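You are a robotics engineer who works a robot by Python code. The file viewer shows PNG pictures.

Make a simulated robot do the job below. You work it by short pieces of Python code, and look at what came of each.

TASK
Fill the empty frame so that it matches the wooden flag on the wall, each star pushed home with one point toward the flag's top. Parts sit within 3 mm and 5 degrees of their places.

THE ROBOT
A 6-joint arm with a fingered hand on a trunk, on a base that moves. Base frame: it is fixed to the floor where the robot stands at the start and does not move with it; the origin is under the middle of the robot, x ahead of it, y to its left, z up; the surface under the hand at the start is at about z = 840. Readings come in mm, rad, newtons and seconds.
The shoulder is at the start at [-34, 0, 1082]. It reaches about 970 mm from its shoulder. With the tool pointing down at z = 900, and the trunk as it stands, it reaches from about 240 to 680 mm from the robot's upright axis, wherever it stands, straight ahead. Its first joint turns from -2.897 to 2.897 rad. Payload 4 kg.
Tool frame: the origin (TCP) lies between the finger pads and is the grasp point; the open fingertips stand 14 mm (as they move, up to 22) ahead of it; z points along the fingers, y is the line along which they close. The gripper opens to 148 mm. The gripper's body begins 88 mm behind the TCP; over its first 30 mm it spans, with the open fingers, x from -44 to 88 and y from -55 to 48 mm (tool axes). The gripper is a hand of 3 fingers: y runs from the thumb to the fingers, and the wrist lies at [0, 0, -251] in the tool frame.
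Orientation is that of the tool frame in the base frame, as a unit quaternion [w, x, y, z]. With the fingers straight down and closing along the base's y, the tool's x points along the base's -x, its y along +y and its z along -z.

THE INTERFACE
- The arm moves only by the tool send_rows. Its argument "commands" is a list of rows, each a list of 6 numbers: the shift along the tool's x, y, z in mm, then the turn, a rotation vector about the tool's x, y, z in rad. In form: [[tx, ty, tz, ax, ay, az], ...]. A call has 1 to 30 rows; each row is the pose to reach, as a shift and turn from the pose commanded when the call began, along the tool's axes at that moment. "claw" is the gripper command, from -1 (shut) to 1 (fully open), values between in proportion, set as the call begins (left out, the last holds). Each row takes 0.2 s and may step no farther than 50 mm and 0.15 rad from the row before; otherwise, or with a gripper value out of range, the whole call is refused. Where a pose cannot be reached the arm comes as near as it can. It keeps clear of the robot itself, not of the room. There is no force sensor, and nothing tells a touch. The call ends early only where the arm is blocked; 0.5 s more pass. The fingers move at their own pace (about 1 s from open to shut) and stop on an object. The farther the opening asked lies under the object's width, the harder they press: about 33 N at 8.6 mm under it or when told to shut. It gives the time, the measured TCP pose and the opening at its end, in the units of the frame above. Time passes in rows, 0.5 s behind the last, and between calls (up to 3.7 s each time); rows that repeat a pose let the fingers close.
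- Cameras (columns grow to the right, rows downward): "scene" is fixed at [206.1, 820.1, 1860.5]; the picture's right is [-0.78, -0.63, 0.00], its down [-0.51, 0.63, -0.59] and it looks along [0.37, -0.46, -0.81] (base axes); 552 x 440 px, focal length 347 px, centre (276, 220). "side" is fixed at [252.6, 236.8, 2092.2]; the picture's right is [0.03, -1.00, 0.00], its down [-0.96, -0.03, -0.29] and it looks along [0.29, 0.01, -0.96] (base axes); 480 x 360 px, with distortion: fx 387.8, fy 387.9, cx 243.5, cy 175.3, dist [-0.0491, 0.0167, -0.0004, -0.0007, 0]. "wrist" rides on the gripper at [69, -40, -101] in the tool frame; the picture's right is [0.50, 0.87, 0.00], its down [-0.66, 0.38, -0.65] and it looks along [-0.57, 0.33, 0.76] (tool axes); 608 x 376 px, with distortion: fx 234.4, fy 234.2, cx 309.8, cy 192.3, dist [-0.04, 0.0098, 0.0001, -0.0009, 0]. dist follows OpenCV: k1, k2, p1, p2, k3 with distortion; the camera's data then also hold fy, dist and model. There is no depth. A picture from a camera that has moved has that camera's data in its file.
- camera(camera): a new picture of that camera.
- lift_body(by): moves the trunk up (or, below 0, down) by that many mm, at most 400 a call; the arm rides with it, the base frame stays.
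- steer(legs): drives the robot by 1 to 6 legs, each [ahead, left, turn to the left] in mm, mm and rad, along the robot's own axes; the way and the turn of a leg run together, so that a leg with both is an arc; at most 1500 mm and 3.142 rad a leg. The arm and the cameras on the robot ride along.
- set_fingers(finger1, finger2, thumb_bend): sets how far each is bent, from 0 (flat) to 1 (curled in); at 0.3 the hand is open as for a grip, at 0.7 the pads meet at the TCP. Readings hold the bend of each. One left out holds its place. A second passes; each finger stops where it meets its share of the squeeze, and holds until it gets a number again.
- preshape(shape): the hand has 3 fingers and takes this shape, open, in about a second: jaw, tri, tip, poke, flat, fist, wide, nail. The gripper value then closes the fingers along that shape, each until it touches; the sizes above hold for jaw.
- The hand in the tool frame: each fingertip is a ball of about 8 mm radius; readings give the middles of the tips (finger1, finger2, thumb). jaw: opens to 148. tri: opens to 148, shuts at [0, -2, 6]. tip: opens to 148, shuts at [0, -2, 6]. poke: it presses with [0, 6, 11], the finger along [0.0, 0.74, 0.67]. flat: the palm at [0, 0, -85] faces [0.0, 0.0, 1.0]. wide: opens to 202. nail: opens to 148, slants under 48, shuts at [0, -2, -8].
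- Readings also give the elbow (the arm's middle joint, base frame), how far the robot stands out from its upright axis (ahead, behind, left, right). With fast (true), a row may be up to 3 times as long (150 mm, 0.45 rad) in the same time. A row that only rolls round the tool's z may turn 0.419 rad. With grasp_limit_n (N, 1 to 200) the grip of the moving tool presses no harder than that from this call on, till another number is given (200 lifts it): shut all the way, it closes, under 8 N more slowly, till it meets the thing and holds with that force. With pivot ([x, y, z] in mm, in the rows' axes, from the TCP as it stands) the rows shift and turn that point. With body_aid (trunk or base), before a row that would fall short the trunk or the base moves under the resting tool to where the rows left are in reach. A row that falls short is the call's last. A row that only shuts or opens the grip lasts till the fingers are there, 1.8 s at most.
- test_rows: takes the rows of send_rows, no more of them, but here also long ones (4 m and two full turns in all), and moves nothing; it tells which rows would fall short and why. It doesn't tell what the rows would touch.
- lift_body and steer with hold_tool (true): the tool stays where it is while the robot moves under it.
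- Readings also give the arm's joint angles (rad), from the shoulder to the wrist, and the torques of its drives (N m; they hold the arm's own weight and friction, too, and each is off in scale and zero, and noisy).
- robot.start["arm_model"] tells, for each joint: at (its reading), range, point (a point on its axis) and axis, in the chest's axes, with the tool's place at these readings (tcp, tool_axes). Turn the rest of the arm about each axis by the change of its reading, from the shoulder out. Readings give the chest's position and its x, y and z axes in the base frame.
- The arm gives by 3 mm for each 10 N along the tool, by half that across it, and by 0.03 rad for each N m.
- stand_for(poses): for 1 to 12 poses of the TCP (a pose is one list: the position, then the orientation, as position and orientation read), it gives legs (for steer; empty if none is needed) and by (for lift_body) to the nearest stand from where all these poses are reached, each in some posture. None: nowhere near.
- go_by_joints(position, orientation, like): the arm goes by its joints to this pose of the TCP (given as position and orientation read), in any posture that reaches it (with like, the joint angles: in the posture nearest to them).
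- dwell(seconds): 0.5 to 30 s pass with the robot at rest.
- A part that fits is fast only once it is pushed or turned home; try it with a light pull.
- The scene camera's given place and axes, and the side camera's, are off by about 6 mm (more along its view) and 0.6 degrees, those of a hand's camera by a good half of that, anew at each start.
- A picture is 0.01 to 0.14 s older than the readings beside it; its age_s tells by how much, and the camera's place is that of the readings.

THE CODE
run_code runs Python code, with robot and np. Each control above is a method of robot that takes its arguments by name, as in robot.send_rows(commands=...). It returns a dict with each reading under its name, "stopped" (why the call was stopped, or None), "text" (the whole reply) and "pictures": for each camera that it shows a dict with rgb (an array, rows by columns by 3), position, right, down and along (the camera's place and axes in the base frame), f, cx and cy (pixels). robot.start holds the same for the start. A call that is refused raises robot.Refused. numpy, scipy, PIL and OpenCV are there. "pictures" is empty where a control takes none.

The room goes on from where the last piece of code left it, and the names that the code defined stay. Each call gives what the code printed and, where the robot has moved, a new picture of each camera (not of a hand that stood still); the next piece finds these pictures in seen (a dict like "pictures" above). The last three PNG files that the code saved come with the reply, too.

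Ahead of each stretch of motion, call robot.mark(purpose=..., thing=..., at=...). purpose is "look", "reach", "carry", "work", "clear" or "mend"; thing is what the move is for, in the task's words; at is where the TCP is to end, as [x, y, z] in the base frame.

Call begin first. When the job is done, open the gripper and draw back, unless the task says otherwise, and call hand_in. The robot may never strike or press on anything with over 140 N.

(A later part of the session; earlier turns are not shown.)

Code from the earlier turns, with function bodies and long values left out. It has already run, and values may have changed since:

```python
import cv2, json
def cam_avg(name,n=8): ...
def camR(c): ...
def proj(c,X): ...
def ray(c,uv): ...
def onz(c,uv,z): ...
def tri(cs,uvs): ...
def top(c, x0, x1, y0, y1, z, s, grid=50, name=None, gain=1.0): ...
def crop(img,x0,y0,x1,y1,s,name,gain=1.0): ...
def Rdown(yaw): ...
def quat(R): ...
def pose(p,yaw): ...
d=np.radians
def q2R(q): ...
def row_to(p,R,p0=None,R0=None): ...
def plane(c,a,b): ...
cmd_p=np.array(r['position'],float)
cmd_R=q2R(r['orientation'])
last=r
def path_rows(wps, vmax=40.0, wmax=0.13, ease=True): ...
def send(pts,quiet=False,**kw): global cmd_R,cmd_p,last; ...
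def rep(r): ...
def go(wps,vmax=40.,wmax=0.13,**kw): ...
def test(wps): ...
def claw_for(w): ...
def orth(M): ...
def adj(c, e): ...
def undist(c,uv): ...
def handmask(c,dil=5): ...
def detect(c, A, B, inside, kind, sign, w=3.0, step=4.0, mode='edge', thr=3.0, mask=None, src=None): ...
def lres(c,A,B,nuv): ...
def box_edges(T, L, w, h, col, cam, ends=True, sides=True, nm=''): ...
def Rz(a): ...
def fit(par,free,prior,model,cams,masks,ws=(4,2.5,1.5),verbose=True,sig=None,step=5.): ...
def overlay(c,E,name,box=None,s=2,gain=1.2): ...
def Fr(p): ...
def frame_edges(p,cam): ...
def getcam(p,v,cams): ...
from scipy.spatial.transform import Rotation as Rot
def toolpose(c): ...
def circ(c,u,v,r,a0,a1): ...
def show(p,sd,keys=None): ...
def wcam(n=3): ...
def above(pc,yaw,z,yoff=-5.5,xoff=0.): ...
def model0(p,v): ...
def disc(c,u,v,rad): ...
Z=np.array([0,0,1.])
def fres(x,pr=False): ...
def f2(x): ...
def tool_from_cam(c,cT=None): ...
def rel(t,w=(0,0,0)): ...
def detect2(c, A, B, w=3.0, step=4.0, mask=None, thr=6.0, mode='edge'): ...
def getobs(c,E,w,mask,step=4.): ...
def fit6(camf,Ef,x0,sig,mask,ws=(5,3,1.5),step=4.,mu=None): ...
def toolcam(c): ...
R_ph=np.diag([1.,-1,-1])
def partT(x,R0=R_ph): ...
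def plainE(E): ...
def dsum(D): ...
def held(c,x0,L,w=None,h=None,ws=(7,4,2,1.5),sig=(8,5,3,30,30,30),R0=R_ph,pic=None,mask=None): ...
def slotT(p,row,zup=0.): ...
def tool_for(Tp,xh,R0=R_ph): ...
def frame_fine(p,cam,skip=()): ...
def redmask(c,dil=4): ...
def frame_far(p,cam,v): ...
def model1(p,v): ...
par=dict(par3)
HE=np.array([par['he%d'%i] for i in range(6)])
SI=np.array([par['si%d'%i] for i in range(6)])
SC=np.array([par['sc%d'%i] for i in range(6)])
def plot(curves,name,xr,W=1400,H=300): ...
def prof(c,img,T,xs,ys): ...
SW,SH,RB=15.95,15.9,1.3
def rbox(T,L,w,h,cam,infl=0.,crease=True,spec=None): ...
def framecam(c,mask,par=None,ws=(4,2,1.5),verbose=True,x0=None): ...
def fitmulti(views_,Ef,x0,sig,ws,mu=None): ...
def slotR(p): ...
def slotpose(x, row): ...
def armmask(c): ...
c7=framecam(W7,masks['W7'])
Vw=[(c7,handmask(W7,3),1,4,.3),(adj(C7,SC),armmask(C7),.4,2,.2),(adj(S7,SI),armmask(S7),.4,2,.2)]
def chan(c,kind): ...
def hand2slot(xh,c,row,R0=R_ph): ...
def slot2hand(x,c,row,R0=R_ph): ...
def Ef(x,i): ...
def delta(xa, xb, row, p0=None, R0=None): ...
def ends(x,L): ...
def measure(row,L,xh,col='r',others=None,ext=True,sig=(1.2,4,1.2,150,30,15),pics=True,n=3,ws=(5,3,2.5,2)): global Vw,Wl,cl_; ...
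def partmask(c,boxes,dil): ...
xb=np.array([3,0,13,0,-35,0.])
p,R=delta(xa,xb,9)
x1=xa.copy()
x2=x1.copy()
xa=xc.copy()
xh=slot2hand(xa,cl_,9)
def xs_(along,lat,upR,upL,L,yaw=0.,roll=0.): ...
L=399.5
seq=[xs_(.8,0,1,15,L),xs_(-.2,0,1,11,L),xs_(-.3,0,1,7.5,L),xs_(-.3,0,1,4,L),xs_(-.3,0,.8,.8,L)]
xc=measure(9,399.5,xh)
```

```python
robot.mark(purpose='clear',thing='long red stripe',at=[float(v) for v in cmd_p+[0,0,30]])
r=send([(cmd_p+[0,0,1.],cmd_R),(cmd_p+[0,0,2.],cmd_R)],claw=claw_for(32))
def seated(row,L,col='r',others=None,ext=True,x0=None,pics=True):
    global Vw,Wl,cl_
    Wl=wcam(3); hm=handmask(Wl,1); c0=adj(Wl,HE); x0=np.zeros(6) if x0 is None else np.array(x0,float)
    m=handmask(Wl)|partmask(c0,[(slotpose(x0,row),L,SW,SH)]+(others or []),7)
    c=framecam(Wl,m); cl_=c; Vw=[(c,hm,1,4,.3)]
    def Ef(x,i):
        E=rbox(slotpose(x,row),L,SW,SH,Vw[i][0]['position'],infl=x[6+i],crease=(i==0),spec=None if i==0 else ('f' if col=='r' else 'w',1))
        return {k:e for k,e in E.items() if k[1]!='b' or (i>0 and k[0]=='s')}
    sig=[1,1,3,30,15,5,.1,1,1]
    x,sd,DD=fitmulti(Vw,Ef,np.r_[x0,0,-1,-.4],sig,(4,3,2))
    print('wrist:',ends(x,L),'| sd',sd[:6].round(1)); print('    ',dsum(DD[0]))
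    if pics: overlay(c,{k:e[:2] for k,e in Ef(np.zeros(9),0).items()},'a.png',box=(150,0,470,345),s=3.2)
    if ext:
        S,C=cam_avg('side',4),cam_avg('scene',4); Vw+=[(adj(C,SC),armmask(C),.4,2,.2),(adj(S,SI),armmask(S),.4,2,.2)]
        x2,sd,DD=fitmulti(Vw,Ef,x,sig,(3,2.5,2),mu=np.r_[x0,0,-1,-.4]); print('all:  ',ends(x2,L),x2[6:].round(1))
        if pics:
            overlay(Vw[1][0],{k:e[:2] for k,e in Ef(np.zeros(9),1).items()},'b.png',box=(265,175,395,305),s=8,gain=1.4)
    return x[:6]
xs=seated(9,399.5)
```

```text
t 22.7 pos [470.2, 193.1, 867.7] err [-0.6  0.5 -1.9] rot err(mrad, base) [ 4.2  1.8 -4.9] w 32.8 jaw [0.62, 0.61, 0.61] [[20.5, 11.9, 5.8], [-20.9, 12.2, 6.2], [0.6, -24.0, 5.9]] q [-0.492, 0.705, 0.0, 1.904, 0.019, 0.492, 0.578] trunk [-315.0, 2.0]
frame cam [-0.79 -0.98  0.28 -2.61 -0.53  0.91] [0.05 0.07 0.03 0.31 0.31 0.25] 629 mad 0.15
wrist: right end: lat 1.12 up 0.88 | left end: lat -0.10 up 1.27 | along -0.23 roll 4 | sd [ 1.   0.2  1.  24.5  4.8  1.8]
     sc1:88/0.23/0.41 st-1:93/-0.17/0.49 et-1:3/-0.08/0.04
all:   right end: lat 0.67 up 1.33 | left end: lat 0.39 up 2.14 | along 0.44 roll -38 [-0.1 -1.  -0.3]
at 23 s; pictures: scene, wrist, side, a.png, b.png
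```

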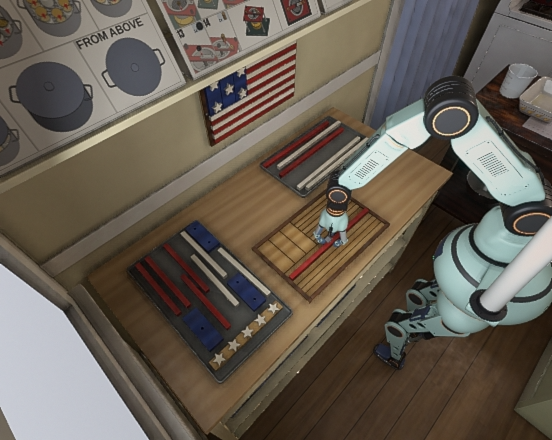

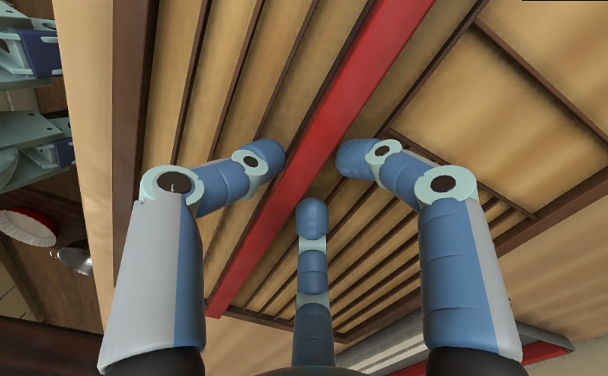

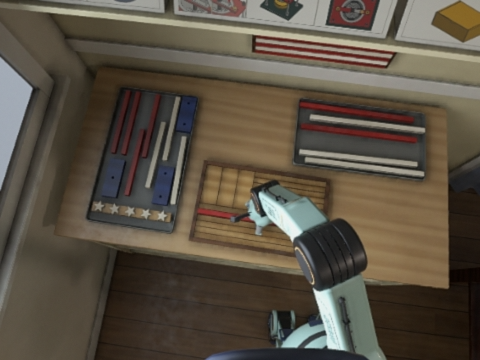

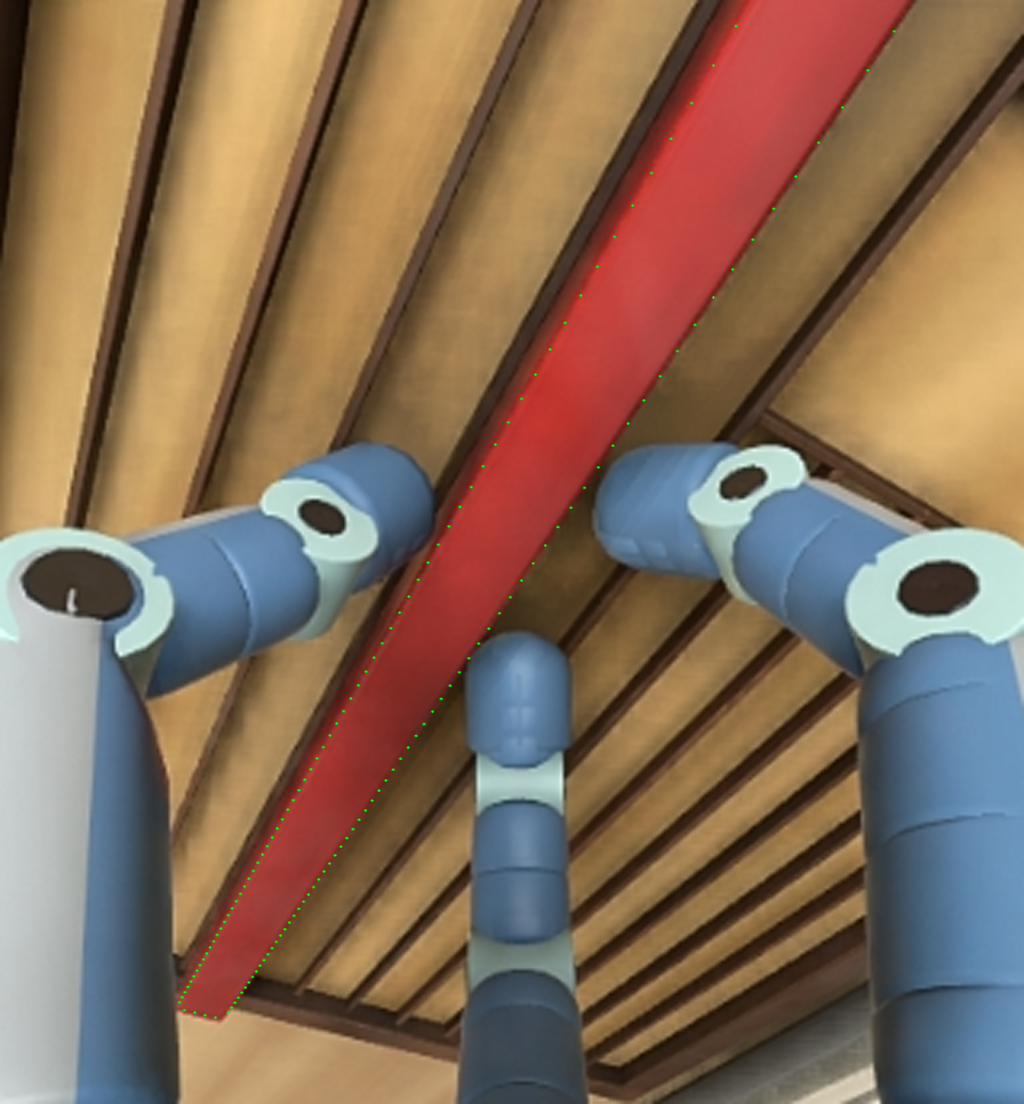

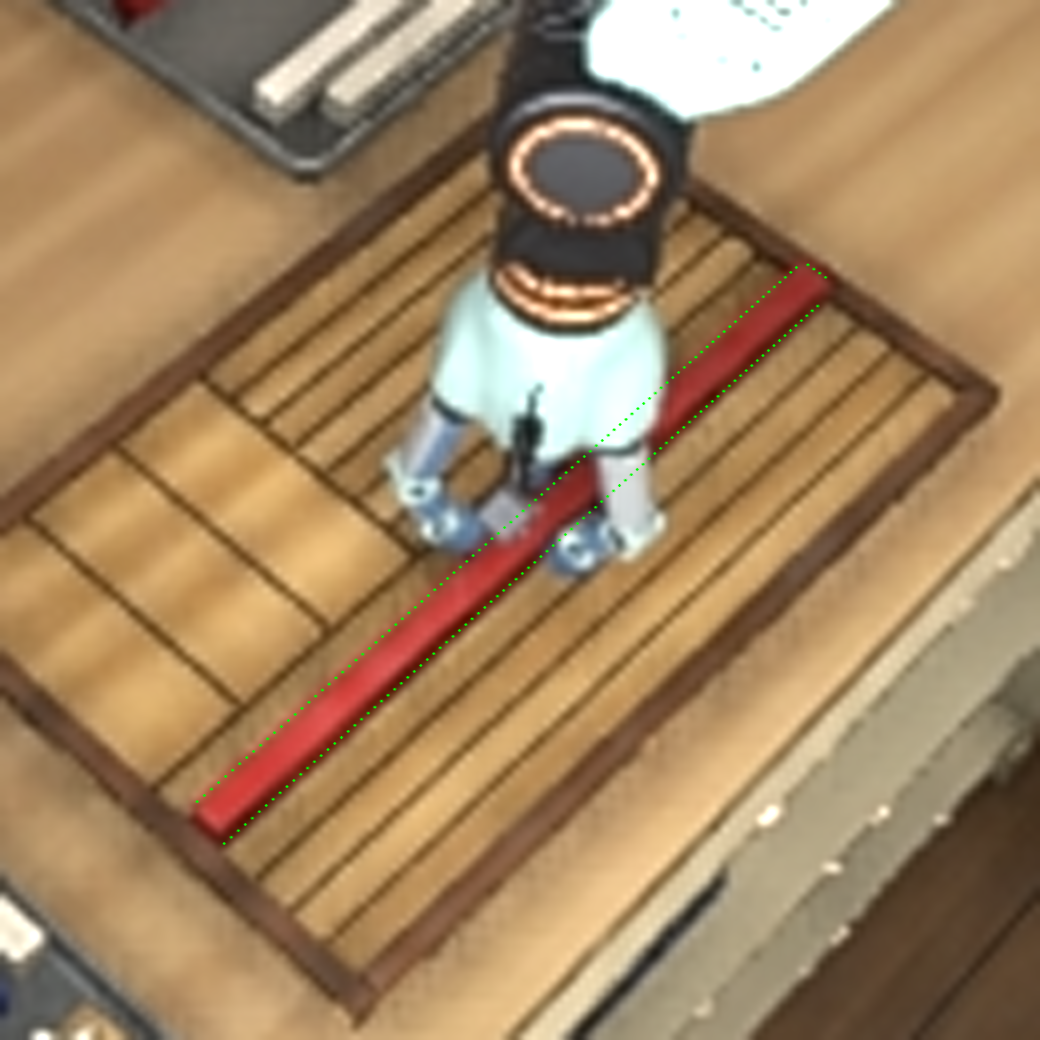

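```python
UP0=0.9
def slotT(p,row,zup=0.):
    o,U,V=Fr(p); u=(p['Lf']/2) if row>=8 else (p['c3']+1+p['Lf'])/2
    return o+U*u+V*(row-.5)*p['pt']+Z*(SH+UP0+zup),U,V
def trayT(k): return np.array([par[k+'x'],par[k+'y'],par['zt']]),Rz(d(par[k+'a'])+np.pi)
for k,xhs in (('R2',[[0,-6,3,-d(t)*1000,0,0] for t in (3,4,5,6)]),('W1',[[0,5,8,-d(t)*1000,0,0] for t in (10,13,17)]),('R1',[[0,5,8,-d(t)*1000,0,0] for t in (17,19,21,23)])):
    for xh_ in xhs:
        for sgn in (1,-1):
            x_=np.array(xh_,float); x_[3]*=sgn; p,R=tool_for(trayT(k),x_)
            if R[0,2]>0: print(k,round(np.degrees(x_[3]/1000)),p.round(0),R[:,2].round(2),end=' '); test([(p+[-100,50,50],R),(p+[0,0,30],R),(p,R)])
```

```text
R2 3 [ 784. -143.  862.] [ 0.05 -0.01 -1.  ] would fall short: row 2, 3 (row 2: the arm is stretched; short by 8.0 mm and 0.0 rad; no clear posture reaches the last pose from here; it does with the base 100.0 mm ahead and 0.0 to the left; it does with the tool turned by [-0.017, -0.262, 0.0] rad about the base axes; with body_aid the robot looks for a place from which the rows are in reach)
R2 4 [ 784. -143.  862.] [ 0.07 -0.01 -1.  ] would fall short: row 3 (row 3: the arm is stretched; short by 11.0 mm and 0.0 rad; no clear posture reaches the last pose from here; it does with the base 100.0 mm ahead and 0.0 to the left; it does with the tool turned by [-0.017, -0.262, 0.0] rad about the base axes; with body_aid the robot looks for a place from which the rows are in reach)
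R2 5 [ 784. -143.  862.] [ 0.09 -0.01 -1.  ] every row is in reach
R2 6 [ 784. -143.  862.] [ 0.1  -0.01 -0.99] every row is in reach
W1 10 [ 807. -173.  866.] [ 0.17 -0.02 -0.98] would fall short: row 2, 3 (row 2: the arm is stretched; short by 6.0 mm and 0.0 rad; no clear posture reaches the last pose from here; it does with the base 100.0 mm ahead and 0.0 to the left; it does with the tool turned by [-0.017, -0.262, 0.0] rad about the base axes; with body_aid the robot looks for a place from which the rows are in reach)
W1 13 [ 807. -173.  866.] [ 0.22 -0.02 -0.97] every row is in reach
W1 17 [ 807. -173.  865.] [ 0.29 -0.03 -0.96] every row is in reach
R1 17 [ 850. -140.  865.] [ 0.29 -0.03 -0.96] would fall short: row 2, 3 (row 2: the arm is stretched; short by 12.0 mm and 0.0 rad; no clear posture reaches the last pose from here; it does with the base 100.0 mm ahead and 0.0 to the left; it does with the tool turned by [-0.052, -0.524, 0.0] rad about the base axes; with body_aid the robot looks for a place from which the rows are in reach)
R1 19 [ 849. -140.  865.] [ 0.32 -0.04 -0.95] would fall short: row 2, 3 (row 2: the arm is stretched; short by 3.0 mm and 0.0 rad; no clear posture reaches the last pose from here; it does with the base 100.0 mm ahead and 0.0 to the left; it does with the tool turned by [-0.052, -0.524, 0.0] rad about the base axes; with body_aid the robot looks for a place from which the rows are in reach)
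R1 21 [ 849. -140.  865.] [ 0.36 -0.04 -0.93] every row is in reach
R1 23 [ 849. -140.  864.] [ 0.39 -0.05 -0.92] every row is in reach
at 23 s; pictures: scene, wrist, side
```

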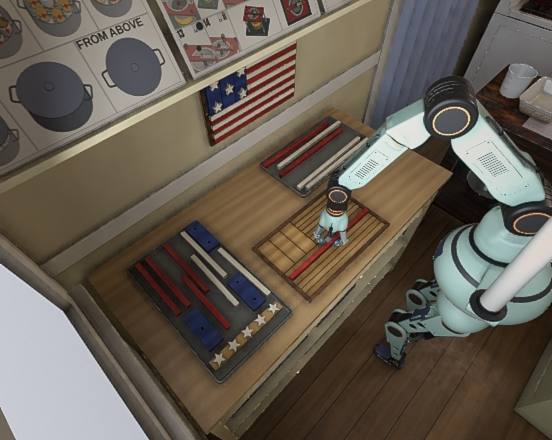

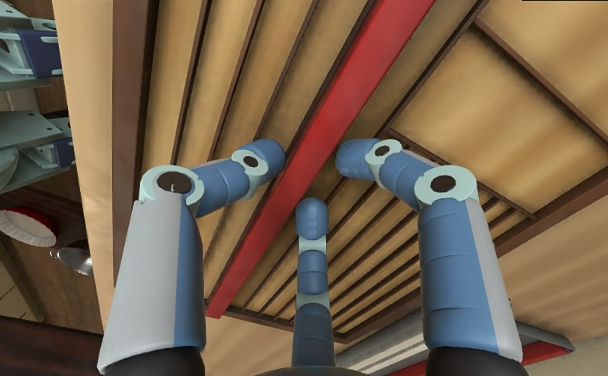

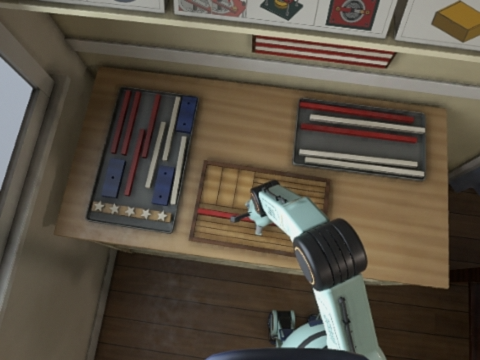

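```python
xh=np.array([0,7.4,7.5,d(19)*1000,0,0]); p,R=tool_for(trayT('R2'),xh); print(p,R[:,2])
robot.mark(purpose='reach',thing='long red stripe',at=[float(v) for v in p])
p0=cmd_p.copy()
wp=[(p0+[0,0,16],cmd_R,10),(p0+[15,-15,36],cmd_R,25),(p+[-25,22,42],R,42),(p+[-3,2,32],R,20)]
test(wp); r=go(wp)
r=robot.set_fingers(finger1=0,finger2=0,thumb_bend=0.66); rep(r)
W8=wcam(3); crop(W8['rgb'],0,0,608,376,2,'a.png',1.2)
```

```text
[ 768.70248349 -141.43343921  863.56301553] [ 0.32398397 -0.03207819 -0.94551858]
every row is in reach
t 26.4 pos [765.2, -141.2, 893.3] err [-0.5 -1.8 -2.3] rot err(mrad, base) [-2.4  6.1  3.6] w 32.7 jaw [0.62, 0.61, 0.61] [[20.5, 11.9, 5.8], [-20.9, 12.2, 6.2], [0.6, -24.0, 5.9]] q [0.126, 1.0, 0.0, 1.161, 0.052, 0.585, -0.11] trunk [-315.0, 2.0]
t 27.6 pos [765.1, -140.7, 893.6] err [-0.6 -1.3 -2. ] rot err(mrad, base) [-2.3  3.1  2.1] w 52.9 fingers [0.42, 0.42, 0.66] [[51.3, 28.9, 9.4], [-52.3, 29.5, 9.2], [0.0, -15.7, 6.5]] q [0.126, 0.998, 0.0, 1.164, 0.051, 0.581, -0.108] trunk [-315.0, 2.0]
at 28 s; pictures: scene, wrist, side, a.png
```

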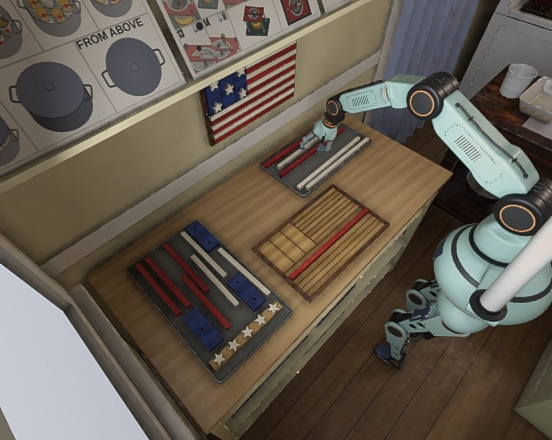

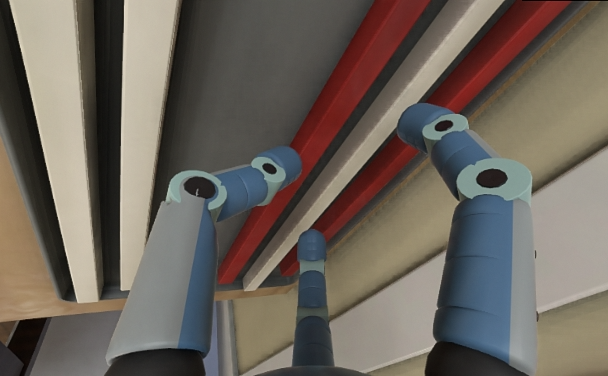

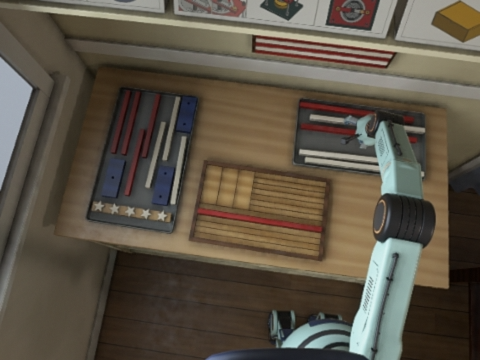

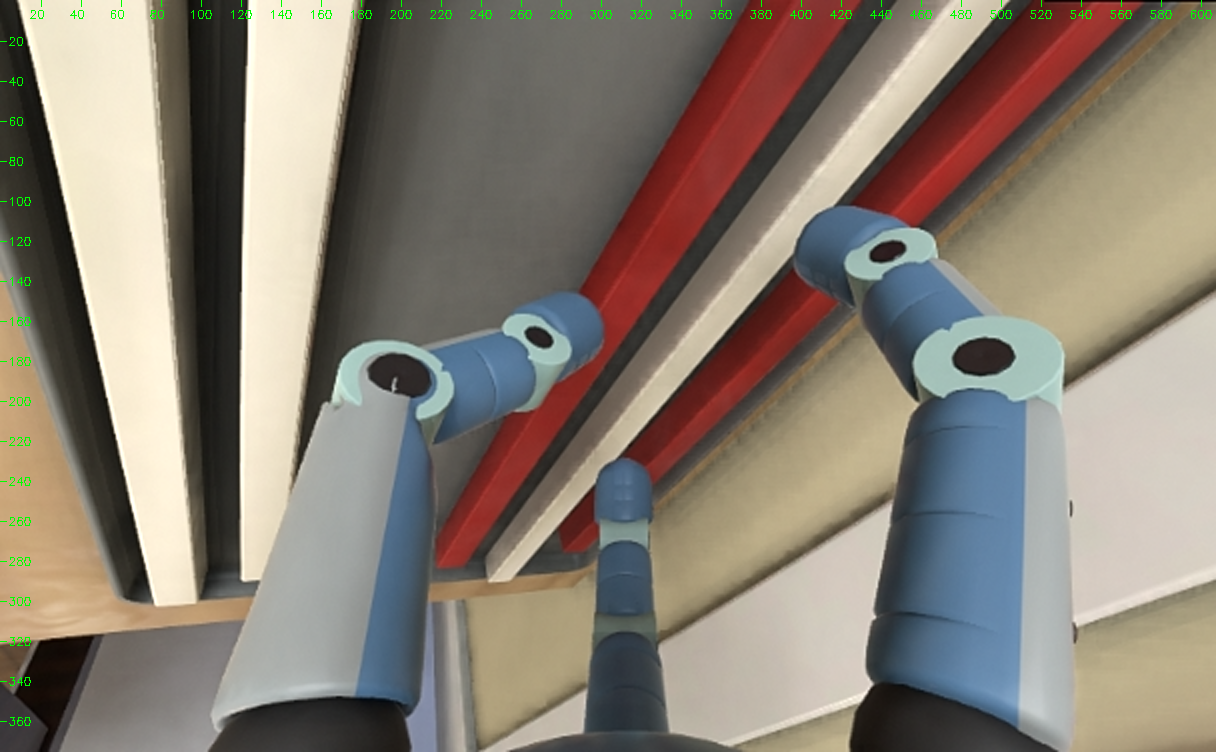

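```python
def tipsnow():
    t=robot.test_rows(commands=[[0,0,0,0,0,0]]); return (np.array(t['fingertips at the last pose, as now bent (base frame)'])-cmd_p)@cmd_R
print(tipsnow().round(1)); print(last['text'] if 'text' in last else '', r['text'])
S8,C8=cam_avg('side',8),cam_avg('scene',8)
Ez=lambda c:{k:e[:2] for k,e in rbox(slotpose(np.zeros(6),9),399.5,SW,SH,c['position'],crease=False).items()}
overlay(adj(S8,SI),Ez(adj(S8,SI)),'a.png',box=(185,190,335,250),s=9,gain=1.3)
overlay(adj(C8,SC),Ez(adj(C8,SC)),'b.png',box=(275,195,385,290),s=10,gain=1.3)
```

```text
[[ 50.7  28.6  10.4]
 [-52.8  29.1   9.6]
 [ -0.8 -15.8   6.8]]
time: 26.4
position: [765.2, -141.2, 893.3]
orientation: [0.121, 0.73, 0.664, 0.108]
gripper_width: 32.7
shape: jaw
bend: [0.62, 0.61, 0.61]
fingertips: [[20.5, 11.9, 5.8], [-20.9, 12.2, 6.2], [0.6, -24.0, 5.9]]
joint angles: [0.126, 1.0, 0.0, 1.161, 0.052, 0.585, -0.11]
joint torques: [0.38, -23.87, 0.64, -6.81, -0.02, -0.51, 0.25]
elbow: [393.1, -80.3, 1312.2]
joints allow a turn about the tool's z of: [3.142, -2.793]
trunk travel left (down, up): [-315.0, 2.0]
robot x, y, heading: [57.6, -22.8, -0.043]
stands out: [743.0, 260.0, 330.0, 260.0]
chest position: [21.3, -22.0, 1169.6]
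chest axes: [[0.9965, -0.043, -0.0719], [0.0431, 0.9991, 0.0], [0.0719, -0.0031, 0.9974]] time: 27.6
position: [765.1, -140.7, 893.6]
orientation: [0.122, 0.73, 0.663, 0.109]
gripper_width: 52.9
shape: fingers
bend: [0.42, 0.42, 0.66]
fingertips: [[51.3, 28.9, 9.4], [-52.3, 29.5, 9.2], [0.0, -15.7, 6.5]]
joint angles: [0.126, 0.998, 0.0, 1.164, 0.051, 0.581, -0.108]
joint torques: [0.73, -23.64, 0.67, -6.99, 0.04, -0.46, 0.19]
elbow: [392.9, -81.0, 1314.1]
trunk travel left (down, up): [-315.0, 2.0]
robot x, y, heading: [57.6, -22.8, -0.043]
stands out: [757.0, 260.0, 331.0, 260.0]
chest position: [21.2, -21.9, 1169.6]
chest axes: [[0.9965, -0.043, -0.072], [0.0431, 0.9991, 0.0], [0.0719, -0.0031, 0.9974]]
at 28 s; pictures: scene, wrist, side, a.png, b.png
```

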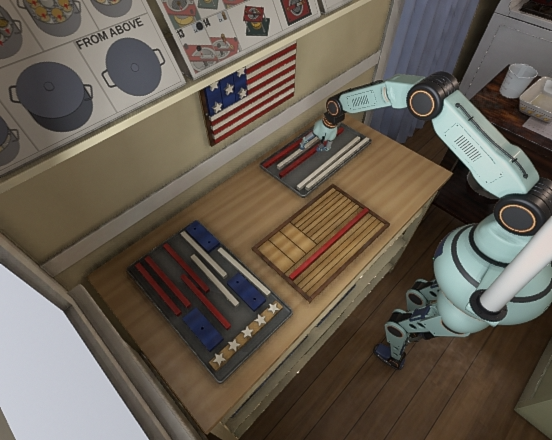

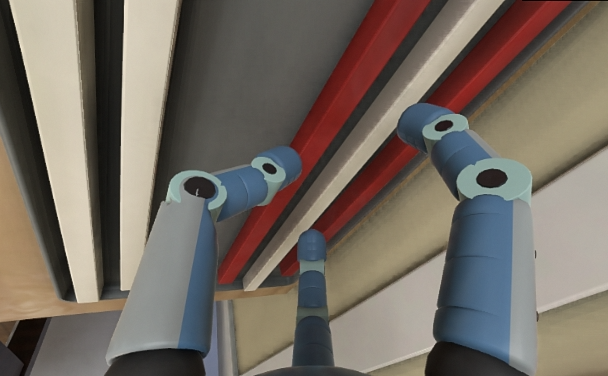

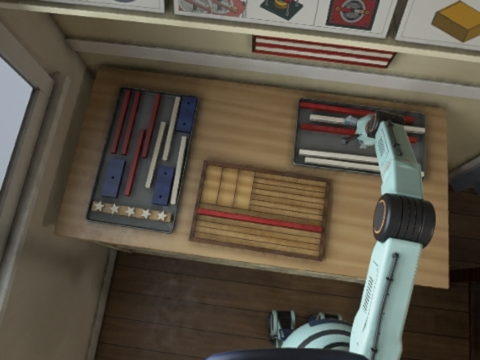

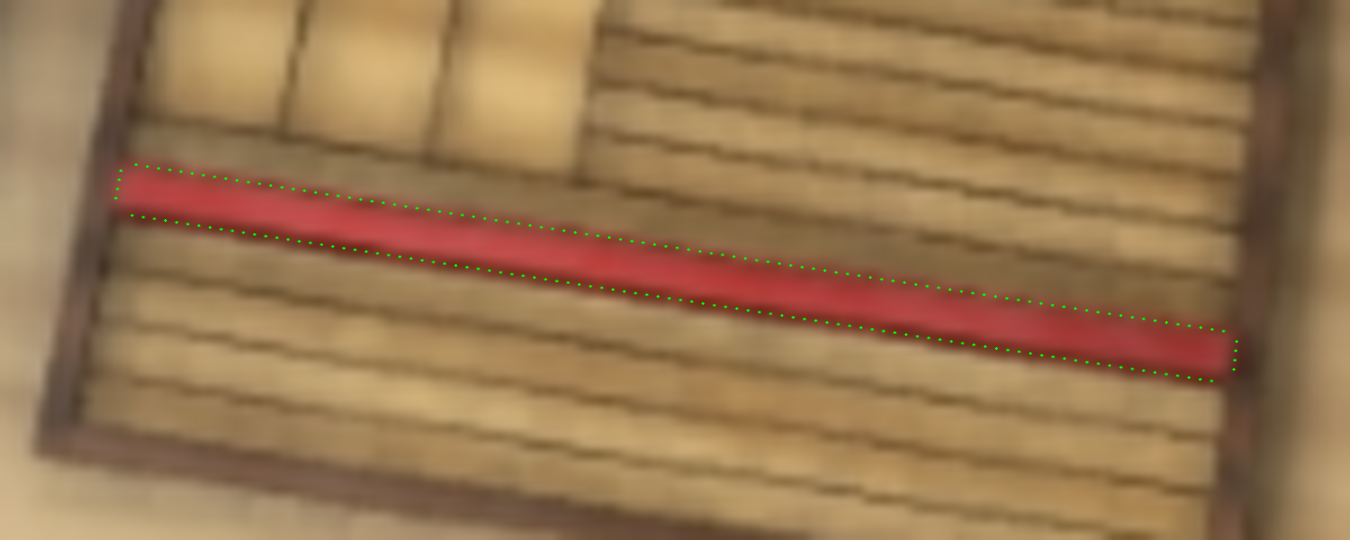

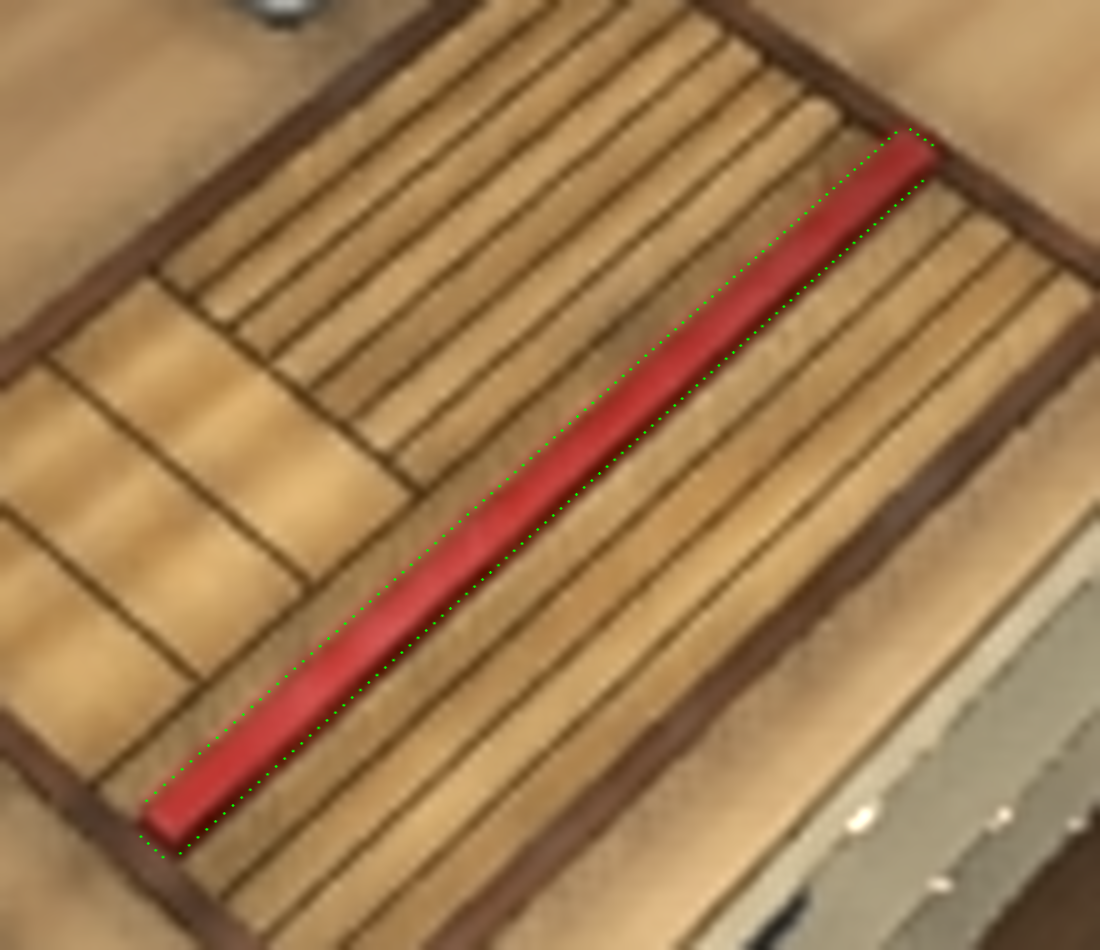

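```python
r=robot.set_fingers(finger1=0,finger2=0); rep(r)
W8=wcam(3); crop(W8['rgb'],0,0,608,376,2,'a.png',1.2); print(tipsnow().round(1))
```

```text
t 28.9 pos [765.1, -140.7, 893.5] err [-0.6 -1.3 -2.1] rot err(mrad, base) [-2.3  3.1  2.1] w 96.9 fingers [0.12, 0.11, 0.67] [[89.3, 51.6, -7.5], [-89.6, 52.2, -8.2], [0.0, -15.7, 6.5]] q [0.126, 0.998, 0.0, 1.164, 0.051, 0.581, -0.108] trunk [-315.0, 2.0]
[[ 88.4  50.3  -5.4]
 [-90.4  51.5  -7. ]
 [ -0.8 -15.8   6.8]]
at 29 s; pictures: scene, wrist, side, a.png
```

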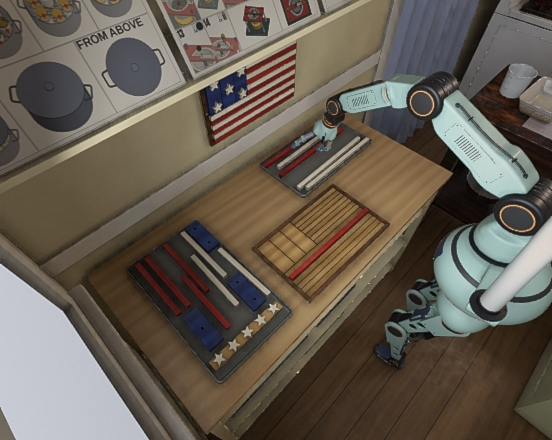

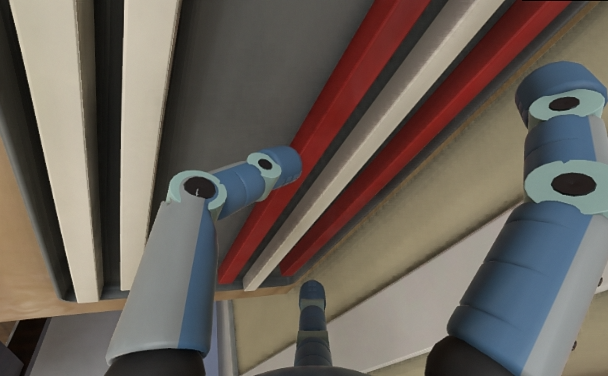

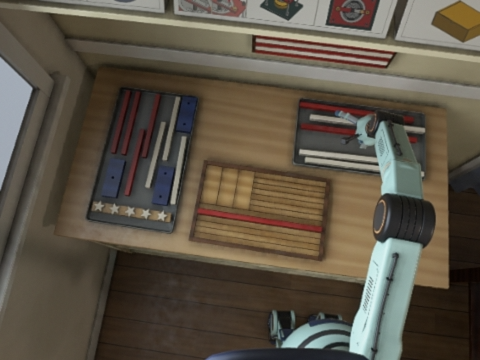

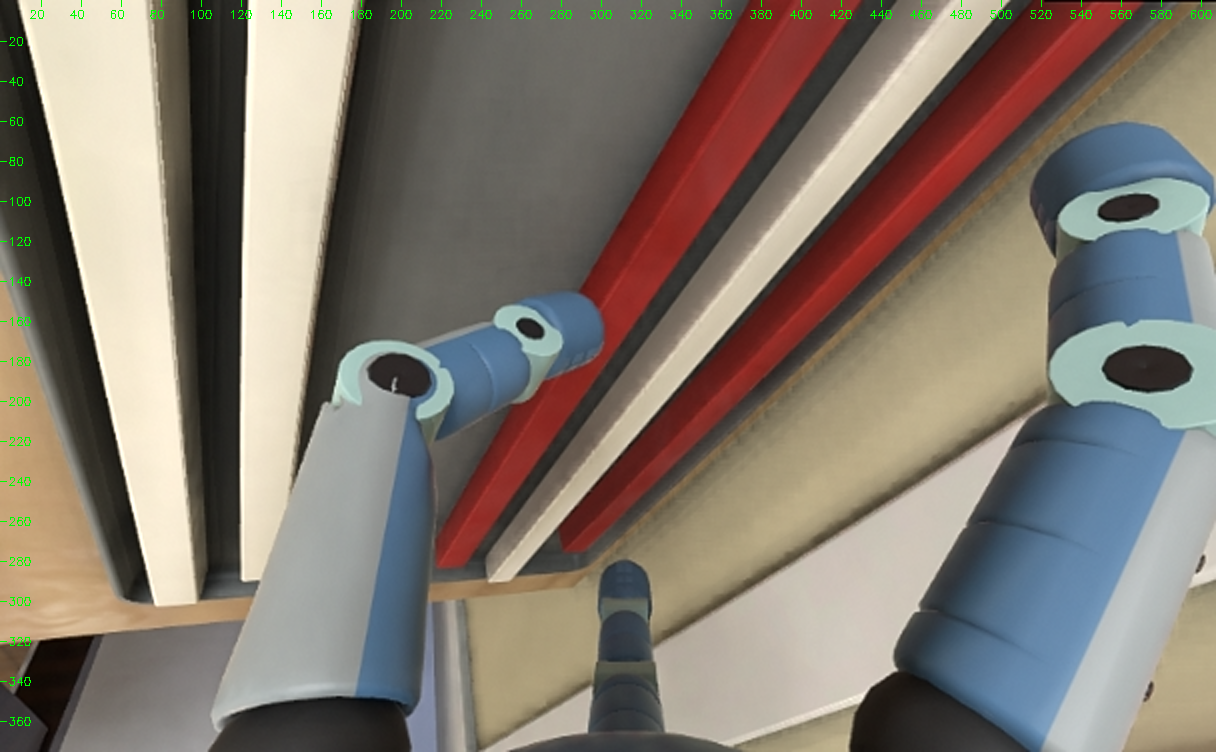

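```python
robot.mark(purpose='mend',thing='long red stripe',at=[float(v) for v in cmd_p])
r=robot.set_fingers(finger1=0.37,finger2=0.37,thumb_bend=0.76); rep(r)
W8=wcam(3); crop(W8['rgb'],0,0,608,376,2,'a.png',1.2); print(tipsnow().round(1))
```

```text
t 30.2 pos [765.1, -140.7, 893.5] err [-0.6 -1.3 -2.1] rot err(mrad, base) [-2.3  3.1  2.1] w 62.0 fingers [0.32, 0.32, 0.76] [[66.9, 39.0, 6.0], [-66.8, 39.8, 6.4], [-0.3, 2.1, 0.0]] q [0.126, 0.998, 0.0, 1.164, 0.051, 0.581, -0.108] trunk [-315.0, 2.0]
[[ 66.6  38.6   7.5]
 [-68.1  37.9   7.3]
 [ -0.4   1.1   1. ]]
at 30 s; pictures: scene, wrist, side, a.png
```

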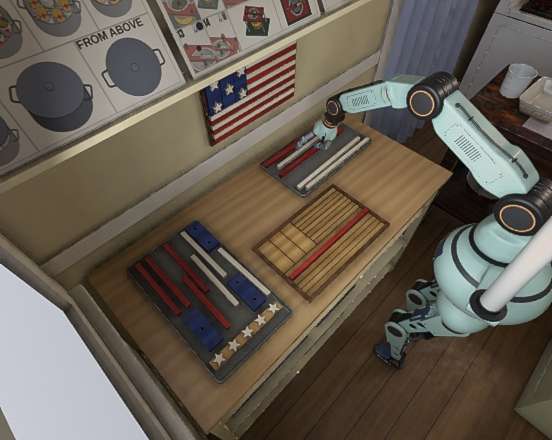

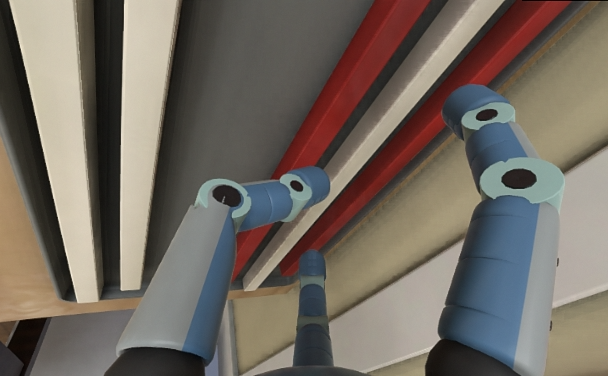

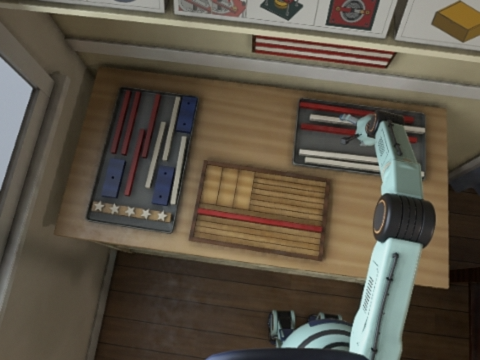

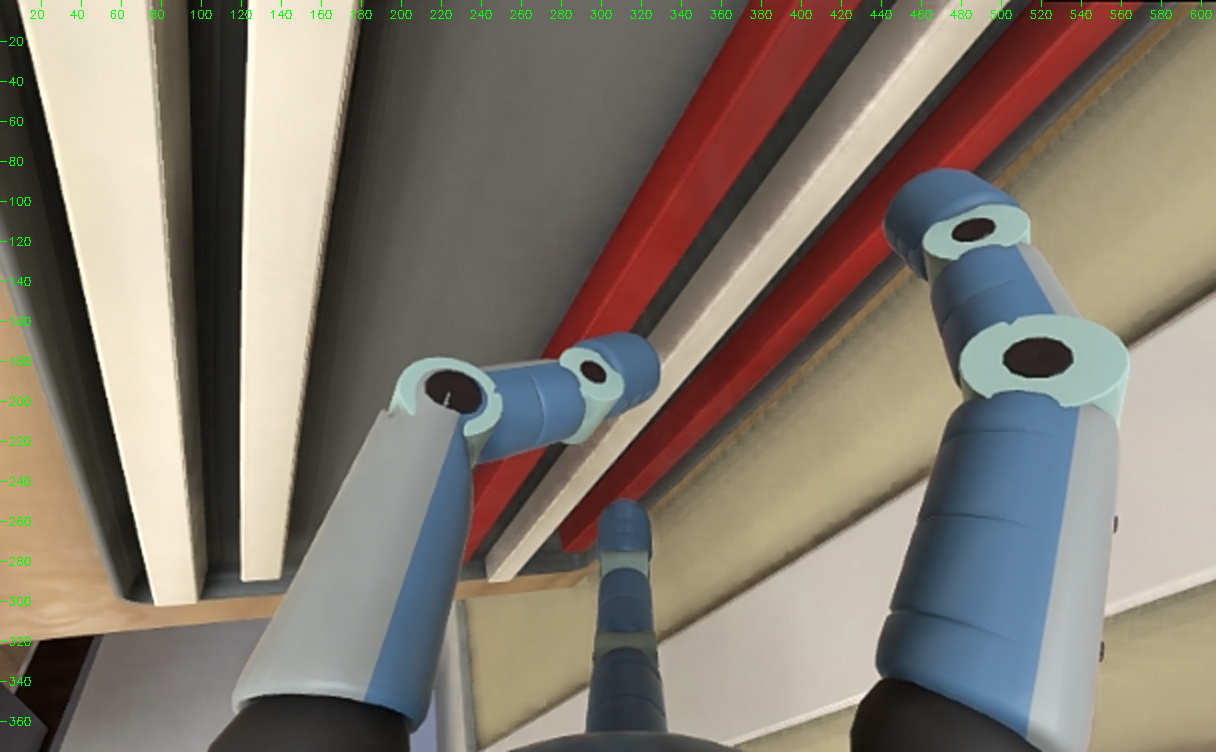

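```python
intray=['R1','W1','R2','W2','W3']
def traycam(c,names=None,ws=(5,3,1.5),extra=None):
    c0=adj(c,HE); E={}
    for k in names or intray:
        E.update(box_edges((np.array([par[k+'x'],par[k+'y'],par['zt']]),Rz(d(par[k+'a']))),par['LL'],par['sw'],par['sh'],k[0].lower(),c0['position'],nm=k))
    x,sd,D=fit6(lambda x:adj(c0,x),lambda x:E,np.zeros(6),[1,1,1,3,3,3],handmask(c),ws,step=6)
    a=np.concatenate(list(D.values())); print('tray cam',x.round(2),sd.round(2),len(a),'mad %.2f'%(1.48*np.median(abs(a))))
    return adj(c0,x)
def inhand(T,c,R0=R_ph):
    p,R=tool_from_cam(c); return np.r_[R.T@(T[0]-p),1000*Rot.from_matrix(R.T@T[1]@R0.T).as_rotvec()]
def goal(T,xh,c,R0=R_ph):
    # command that brings the (measured) tool to hold part T at xh
    pm,Rm=tool_from_cam(c); pg,Rg=tool_for(T,xh,R0); dR=Rg@Rm.T
    return cmd_p+(pg-pm),dR@cmd_R
c8=traycam(W8); print(inhand(trayT('R2'),c8).round(1))
def asym(th,clr,depth,thumb=(2.1,0.)):
    lat=np.array([np.cos(th),np.sin(th)]); up=np.array([np.sin(th),-np.cos(th)]); q=np.array(thumb)+(16+clr)*lat+depth*up
    return np.array([0,q[0],q[1],th*1000,0,0])
xg=asym(d(18),.7,4.5); pg,Rg=goal(trayT('R2'),xg,c8); far=-trayT('R2')[1][:,1]; print(xg,pg-cmd_p,far)
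robot.mark(purpose='reach',thing='long red stripe',at=[float(v) for v in pg])
r=send([(pg-2*far+[0,0,17],Rg),(pg-2*far+[0,0,8],Rg),(pg-1.5*far+[0,0,2],Rg),(pg,Rg)])
W9=wcam(2); c9=traycam(W9); print(inhand(trayT('R2'),c9).round(1)); crop(W9['rgb'],150,0,608,376,2.6,'a.png',1.2)
```

```text
tray cam [-1.97 -1.12  0.82  0.78  0.03 -0.9 ] [0.26 0.39 0.32 0.56 0.4  0.41] 540 mad 0.21
[  0.6   1.6  37.2 327.1   2.6   3.7]
[  0.          19.3732203    0.88082948 314.15926536   0.
   0.        ] [ -5.13497288   1.00834934 -39.81410261] [ 0.99513409 -0.09852986 -0.        ]
t 31.5 pos [760.7, -138.8, 854.8] err [ 0.1 -0.4 -0.9] rot err(mrad, base) [-2.1 -0.9 -2.4] w 53.9 fingers [0.37, 0.37, 0.76] [[60.6, 35.4, 6.1], [-60.3, 35.2, 6.1], [-0.3, 2.1, 0.0]] q [0.126, 1.059, 0.0, 1.162, 0.061, 0.529, -0.11] trunk [-315.0, 2.0]
tray cam [-0.77 -2.55 -1.64  0.04  0.6   0.31] [0.23 0.35 0.29 0.43 0.29 0.41] 494 mad 0.52
[ -1.2  19.1   1.3 322.5  -1.5  -6. ]
at 31 s; pictures: scene, wrist, side, a.png
```

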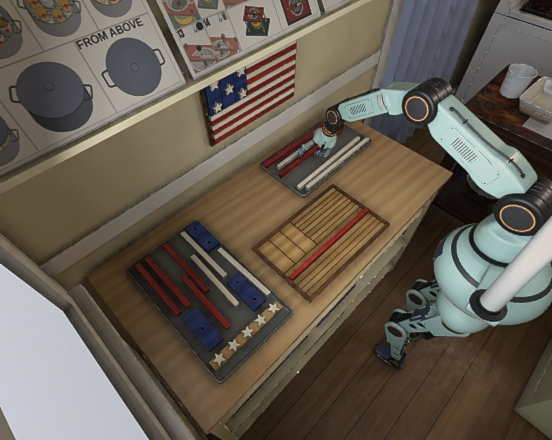

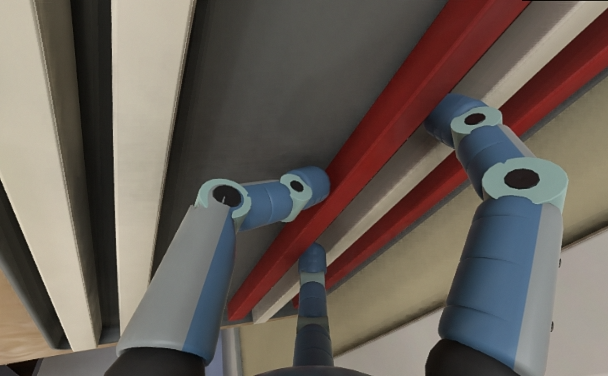

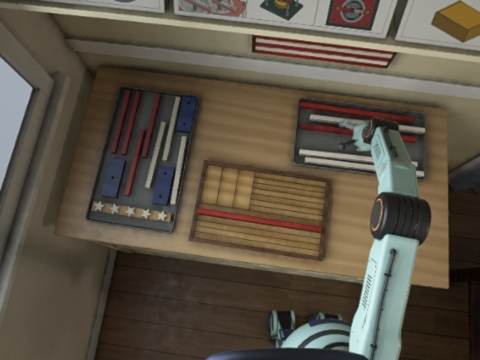

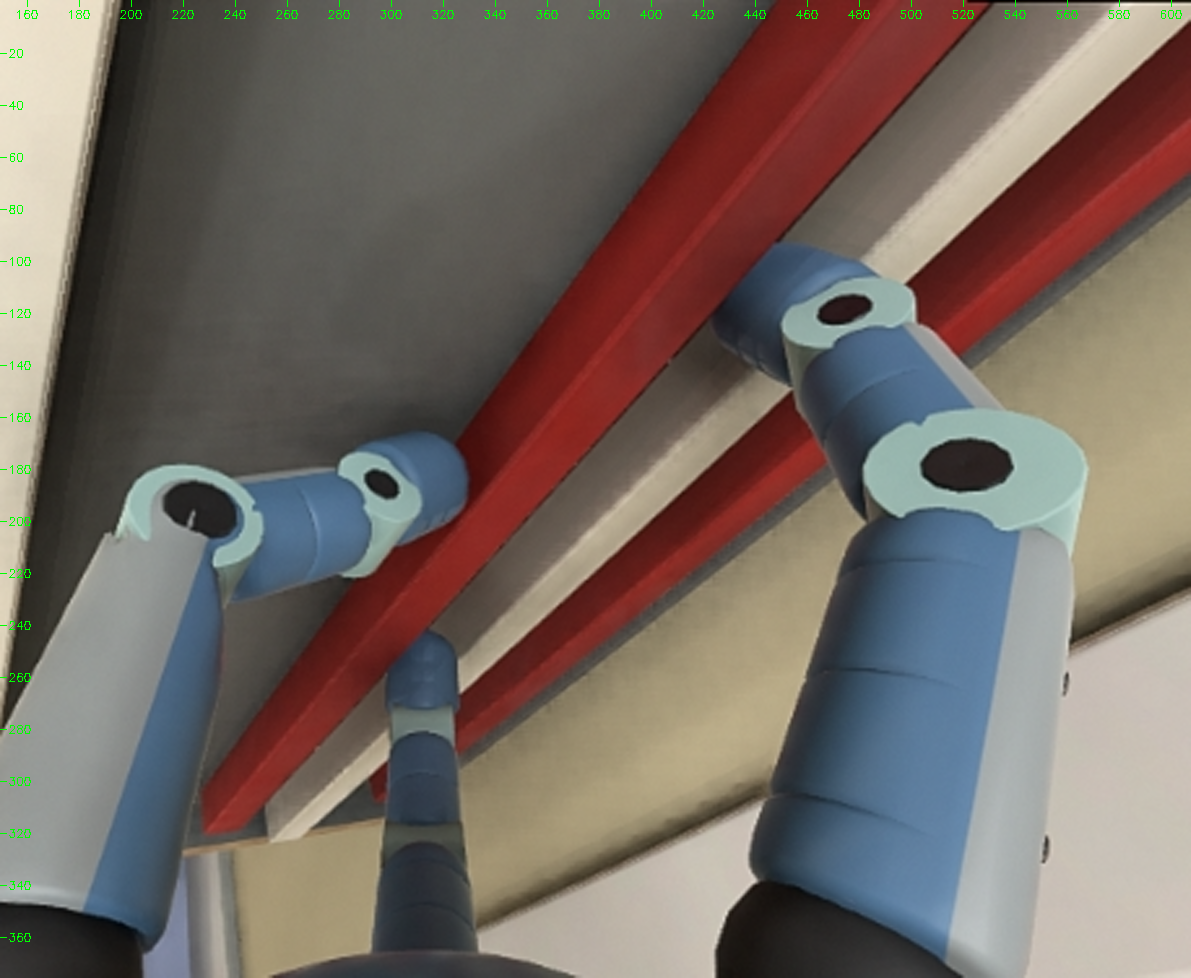

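```python
xg=asym(d(13),.5,4.2); pg,Rg=goal(trayT('R2'),xg,c9); print(xg,pg-cmd_p)
robot.mark(purpose='reach',thing='long red stripe',at=[float(v) for v in pg])
r=go([(pg,Rg)],wmax=.05)
W9=wcam(2); c9=traycam(W9); xh=inhand(trayT('R2'),c9); print(xh.round(1))
r=robot.set_fingers(finger1=0.44,finger2=0.44); rep(r)
W10=wcam(2); crop(W10['rgb'],150,0,608,376,2.6,'a.png',1.2)
def held(c,x0,L,sig=(1.2,4,1.2,60,15,30),pic=None,w=None,h=None,ws=(7,4,2.5,2),col='r'):
    c=toolcam(c); V_=[(c,handmask(c,1),1,4,.3)]
    Ef=lambda x,i:rbox(partT(x),L,w or SW,h or SH,c['position'],infl=x[6])
    x,sd,DD=fitmulti(V_,Ef,np.r_[x0,0],list(sig)+[.1],ws); print('in hand',x.round(1),sd.round(1),dsum(DD[0]))
    if pic: overlay(c,{k:e[:2] for k,e in Ef(x,0).items()},pic)
    return x[:6]
xh9=held(W9,xh,399.5); xh10=held(W10,xh,399.5)
```

```text
[  0.          19.1219005   -0.38066188 226.89280276   0.
   0.        ] [-0.20100718 -1.34692512  0.17784404]
t 32.2 pos [760.3, -140.6, 855.2] err [-0.1 -0.8 -0.7] rot err(mrad, base) [-5.5 -2.2 -3.7] w 53.9 fingers [0.37, 0.37, 0.76] [[60.6, 35.4, 6.1], [-60.3, 35.2, 6.1], [-0.3, 2.1, 0.0]] q [0.124, 1.115, 0.0, 1.014, 0.031, 0.717, -0.089] trunk [-315.0, 2.0]
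tray cam [-1.73 -1.64 -0.03 -3.38  3.33  4.2 ] [0.24 0.35 0.28 0.48 0.38 0.42] 508 mad 0.63
[  0.5  19.   -0.5 231.8   2.   -1.4]
t 33.3 pos [760.5, -139.7, 856.3] err [0.1 0.1 0.4] rot err(mrad, base) [-6.8 -3.7 -5.3] w 38.5 fingers [0.46, 0.46, 0.72] [[45.4, 27.1, 5.8], [-46.6, 26.8, 6.1], [-0.2, -0.9, 3.9]] q [0.124, 1.114, 0.0, 1.016, 0.031, 0.716, -0.089] trunk [-315.0, 2.0]
in hand [-1.000e-01  1.720e+01 -4.100e+00  2.245e+02 -6.200e+00  2.900e+00
  1.000e-01] [1.2 0.3 0.6 8.6 2.9 2.1 0.1] sb1:79/-0.02/0.09 sc1:101/-0.01/0.20 st-1:103/0.04/0.14 et-1:3/-0.04/0.04
in hand [ 2.000e-01  1.580e+01 -3.600e+00  1.069e+02 -1.080e+01  3.940e+01
  1.000e-01] [ 1.2  0.6  0.9 20.   4.9  4.2  0.1] sb1:30/-0.15/1.34 sc1:32/-0.67/1.04 st-1:60/0.51/1.06 et-1:2/-0.12/0.47
at 33 s; pictures: scene, wrist, side, a.png
```

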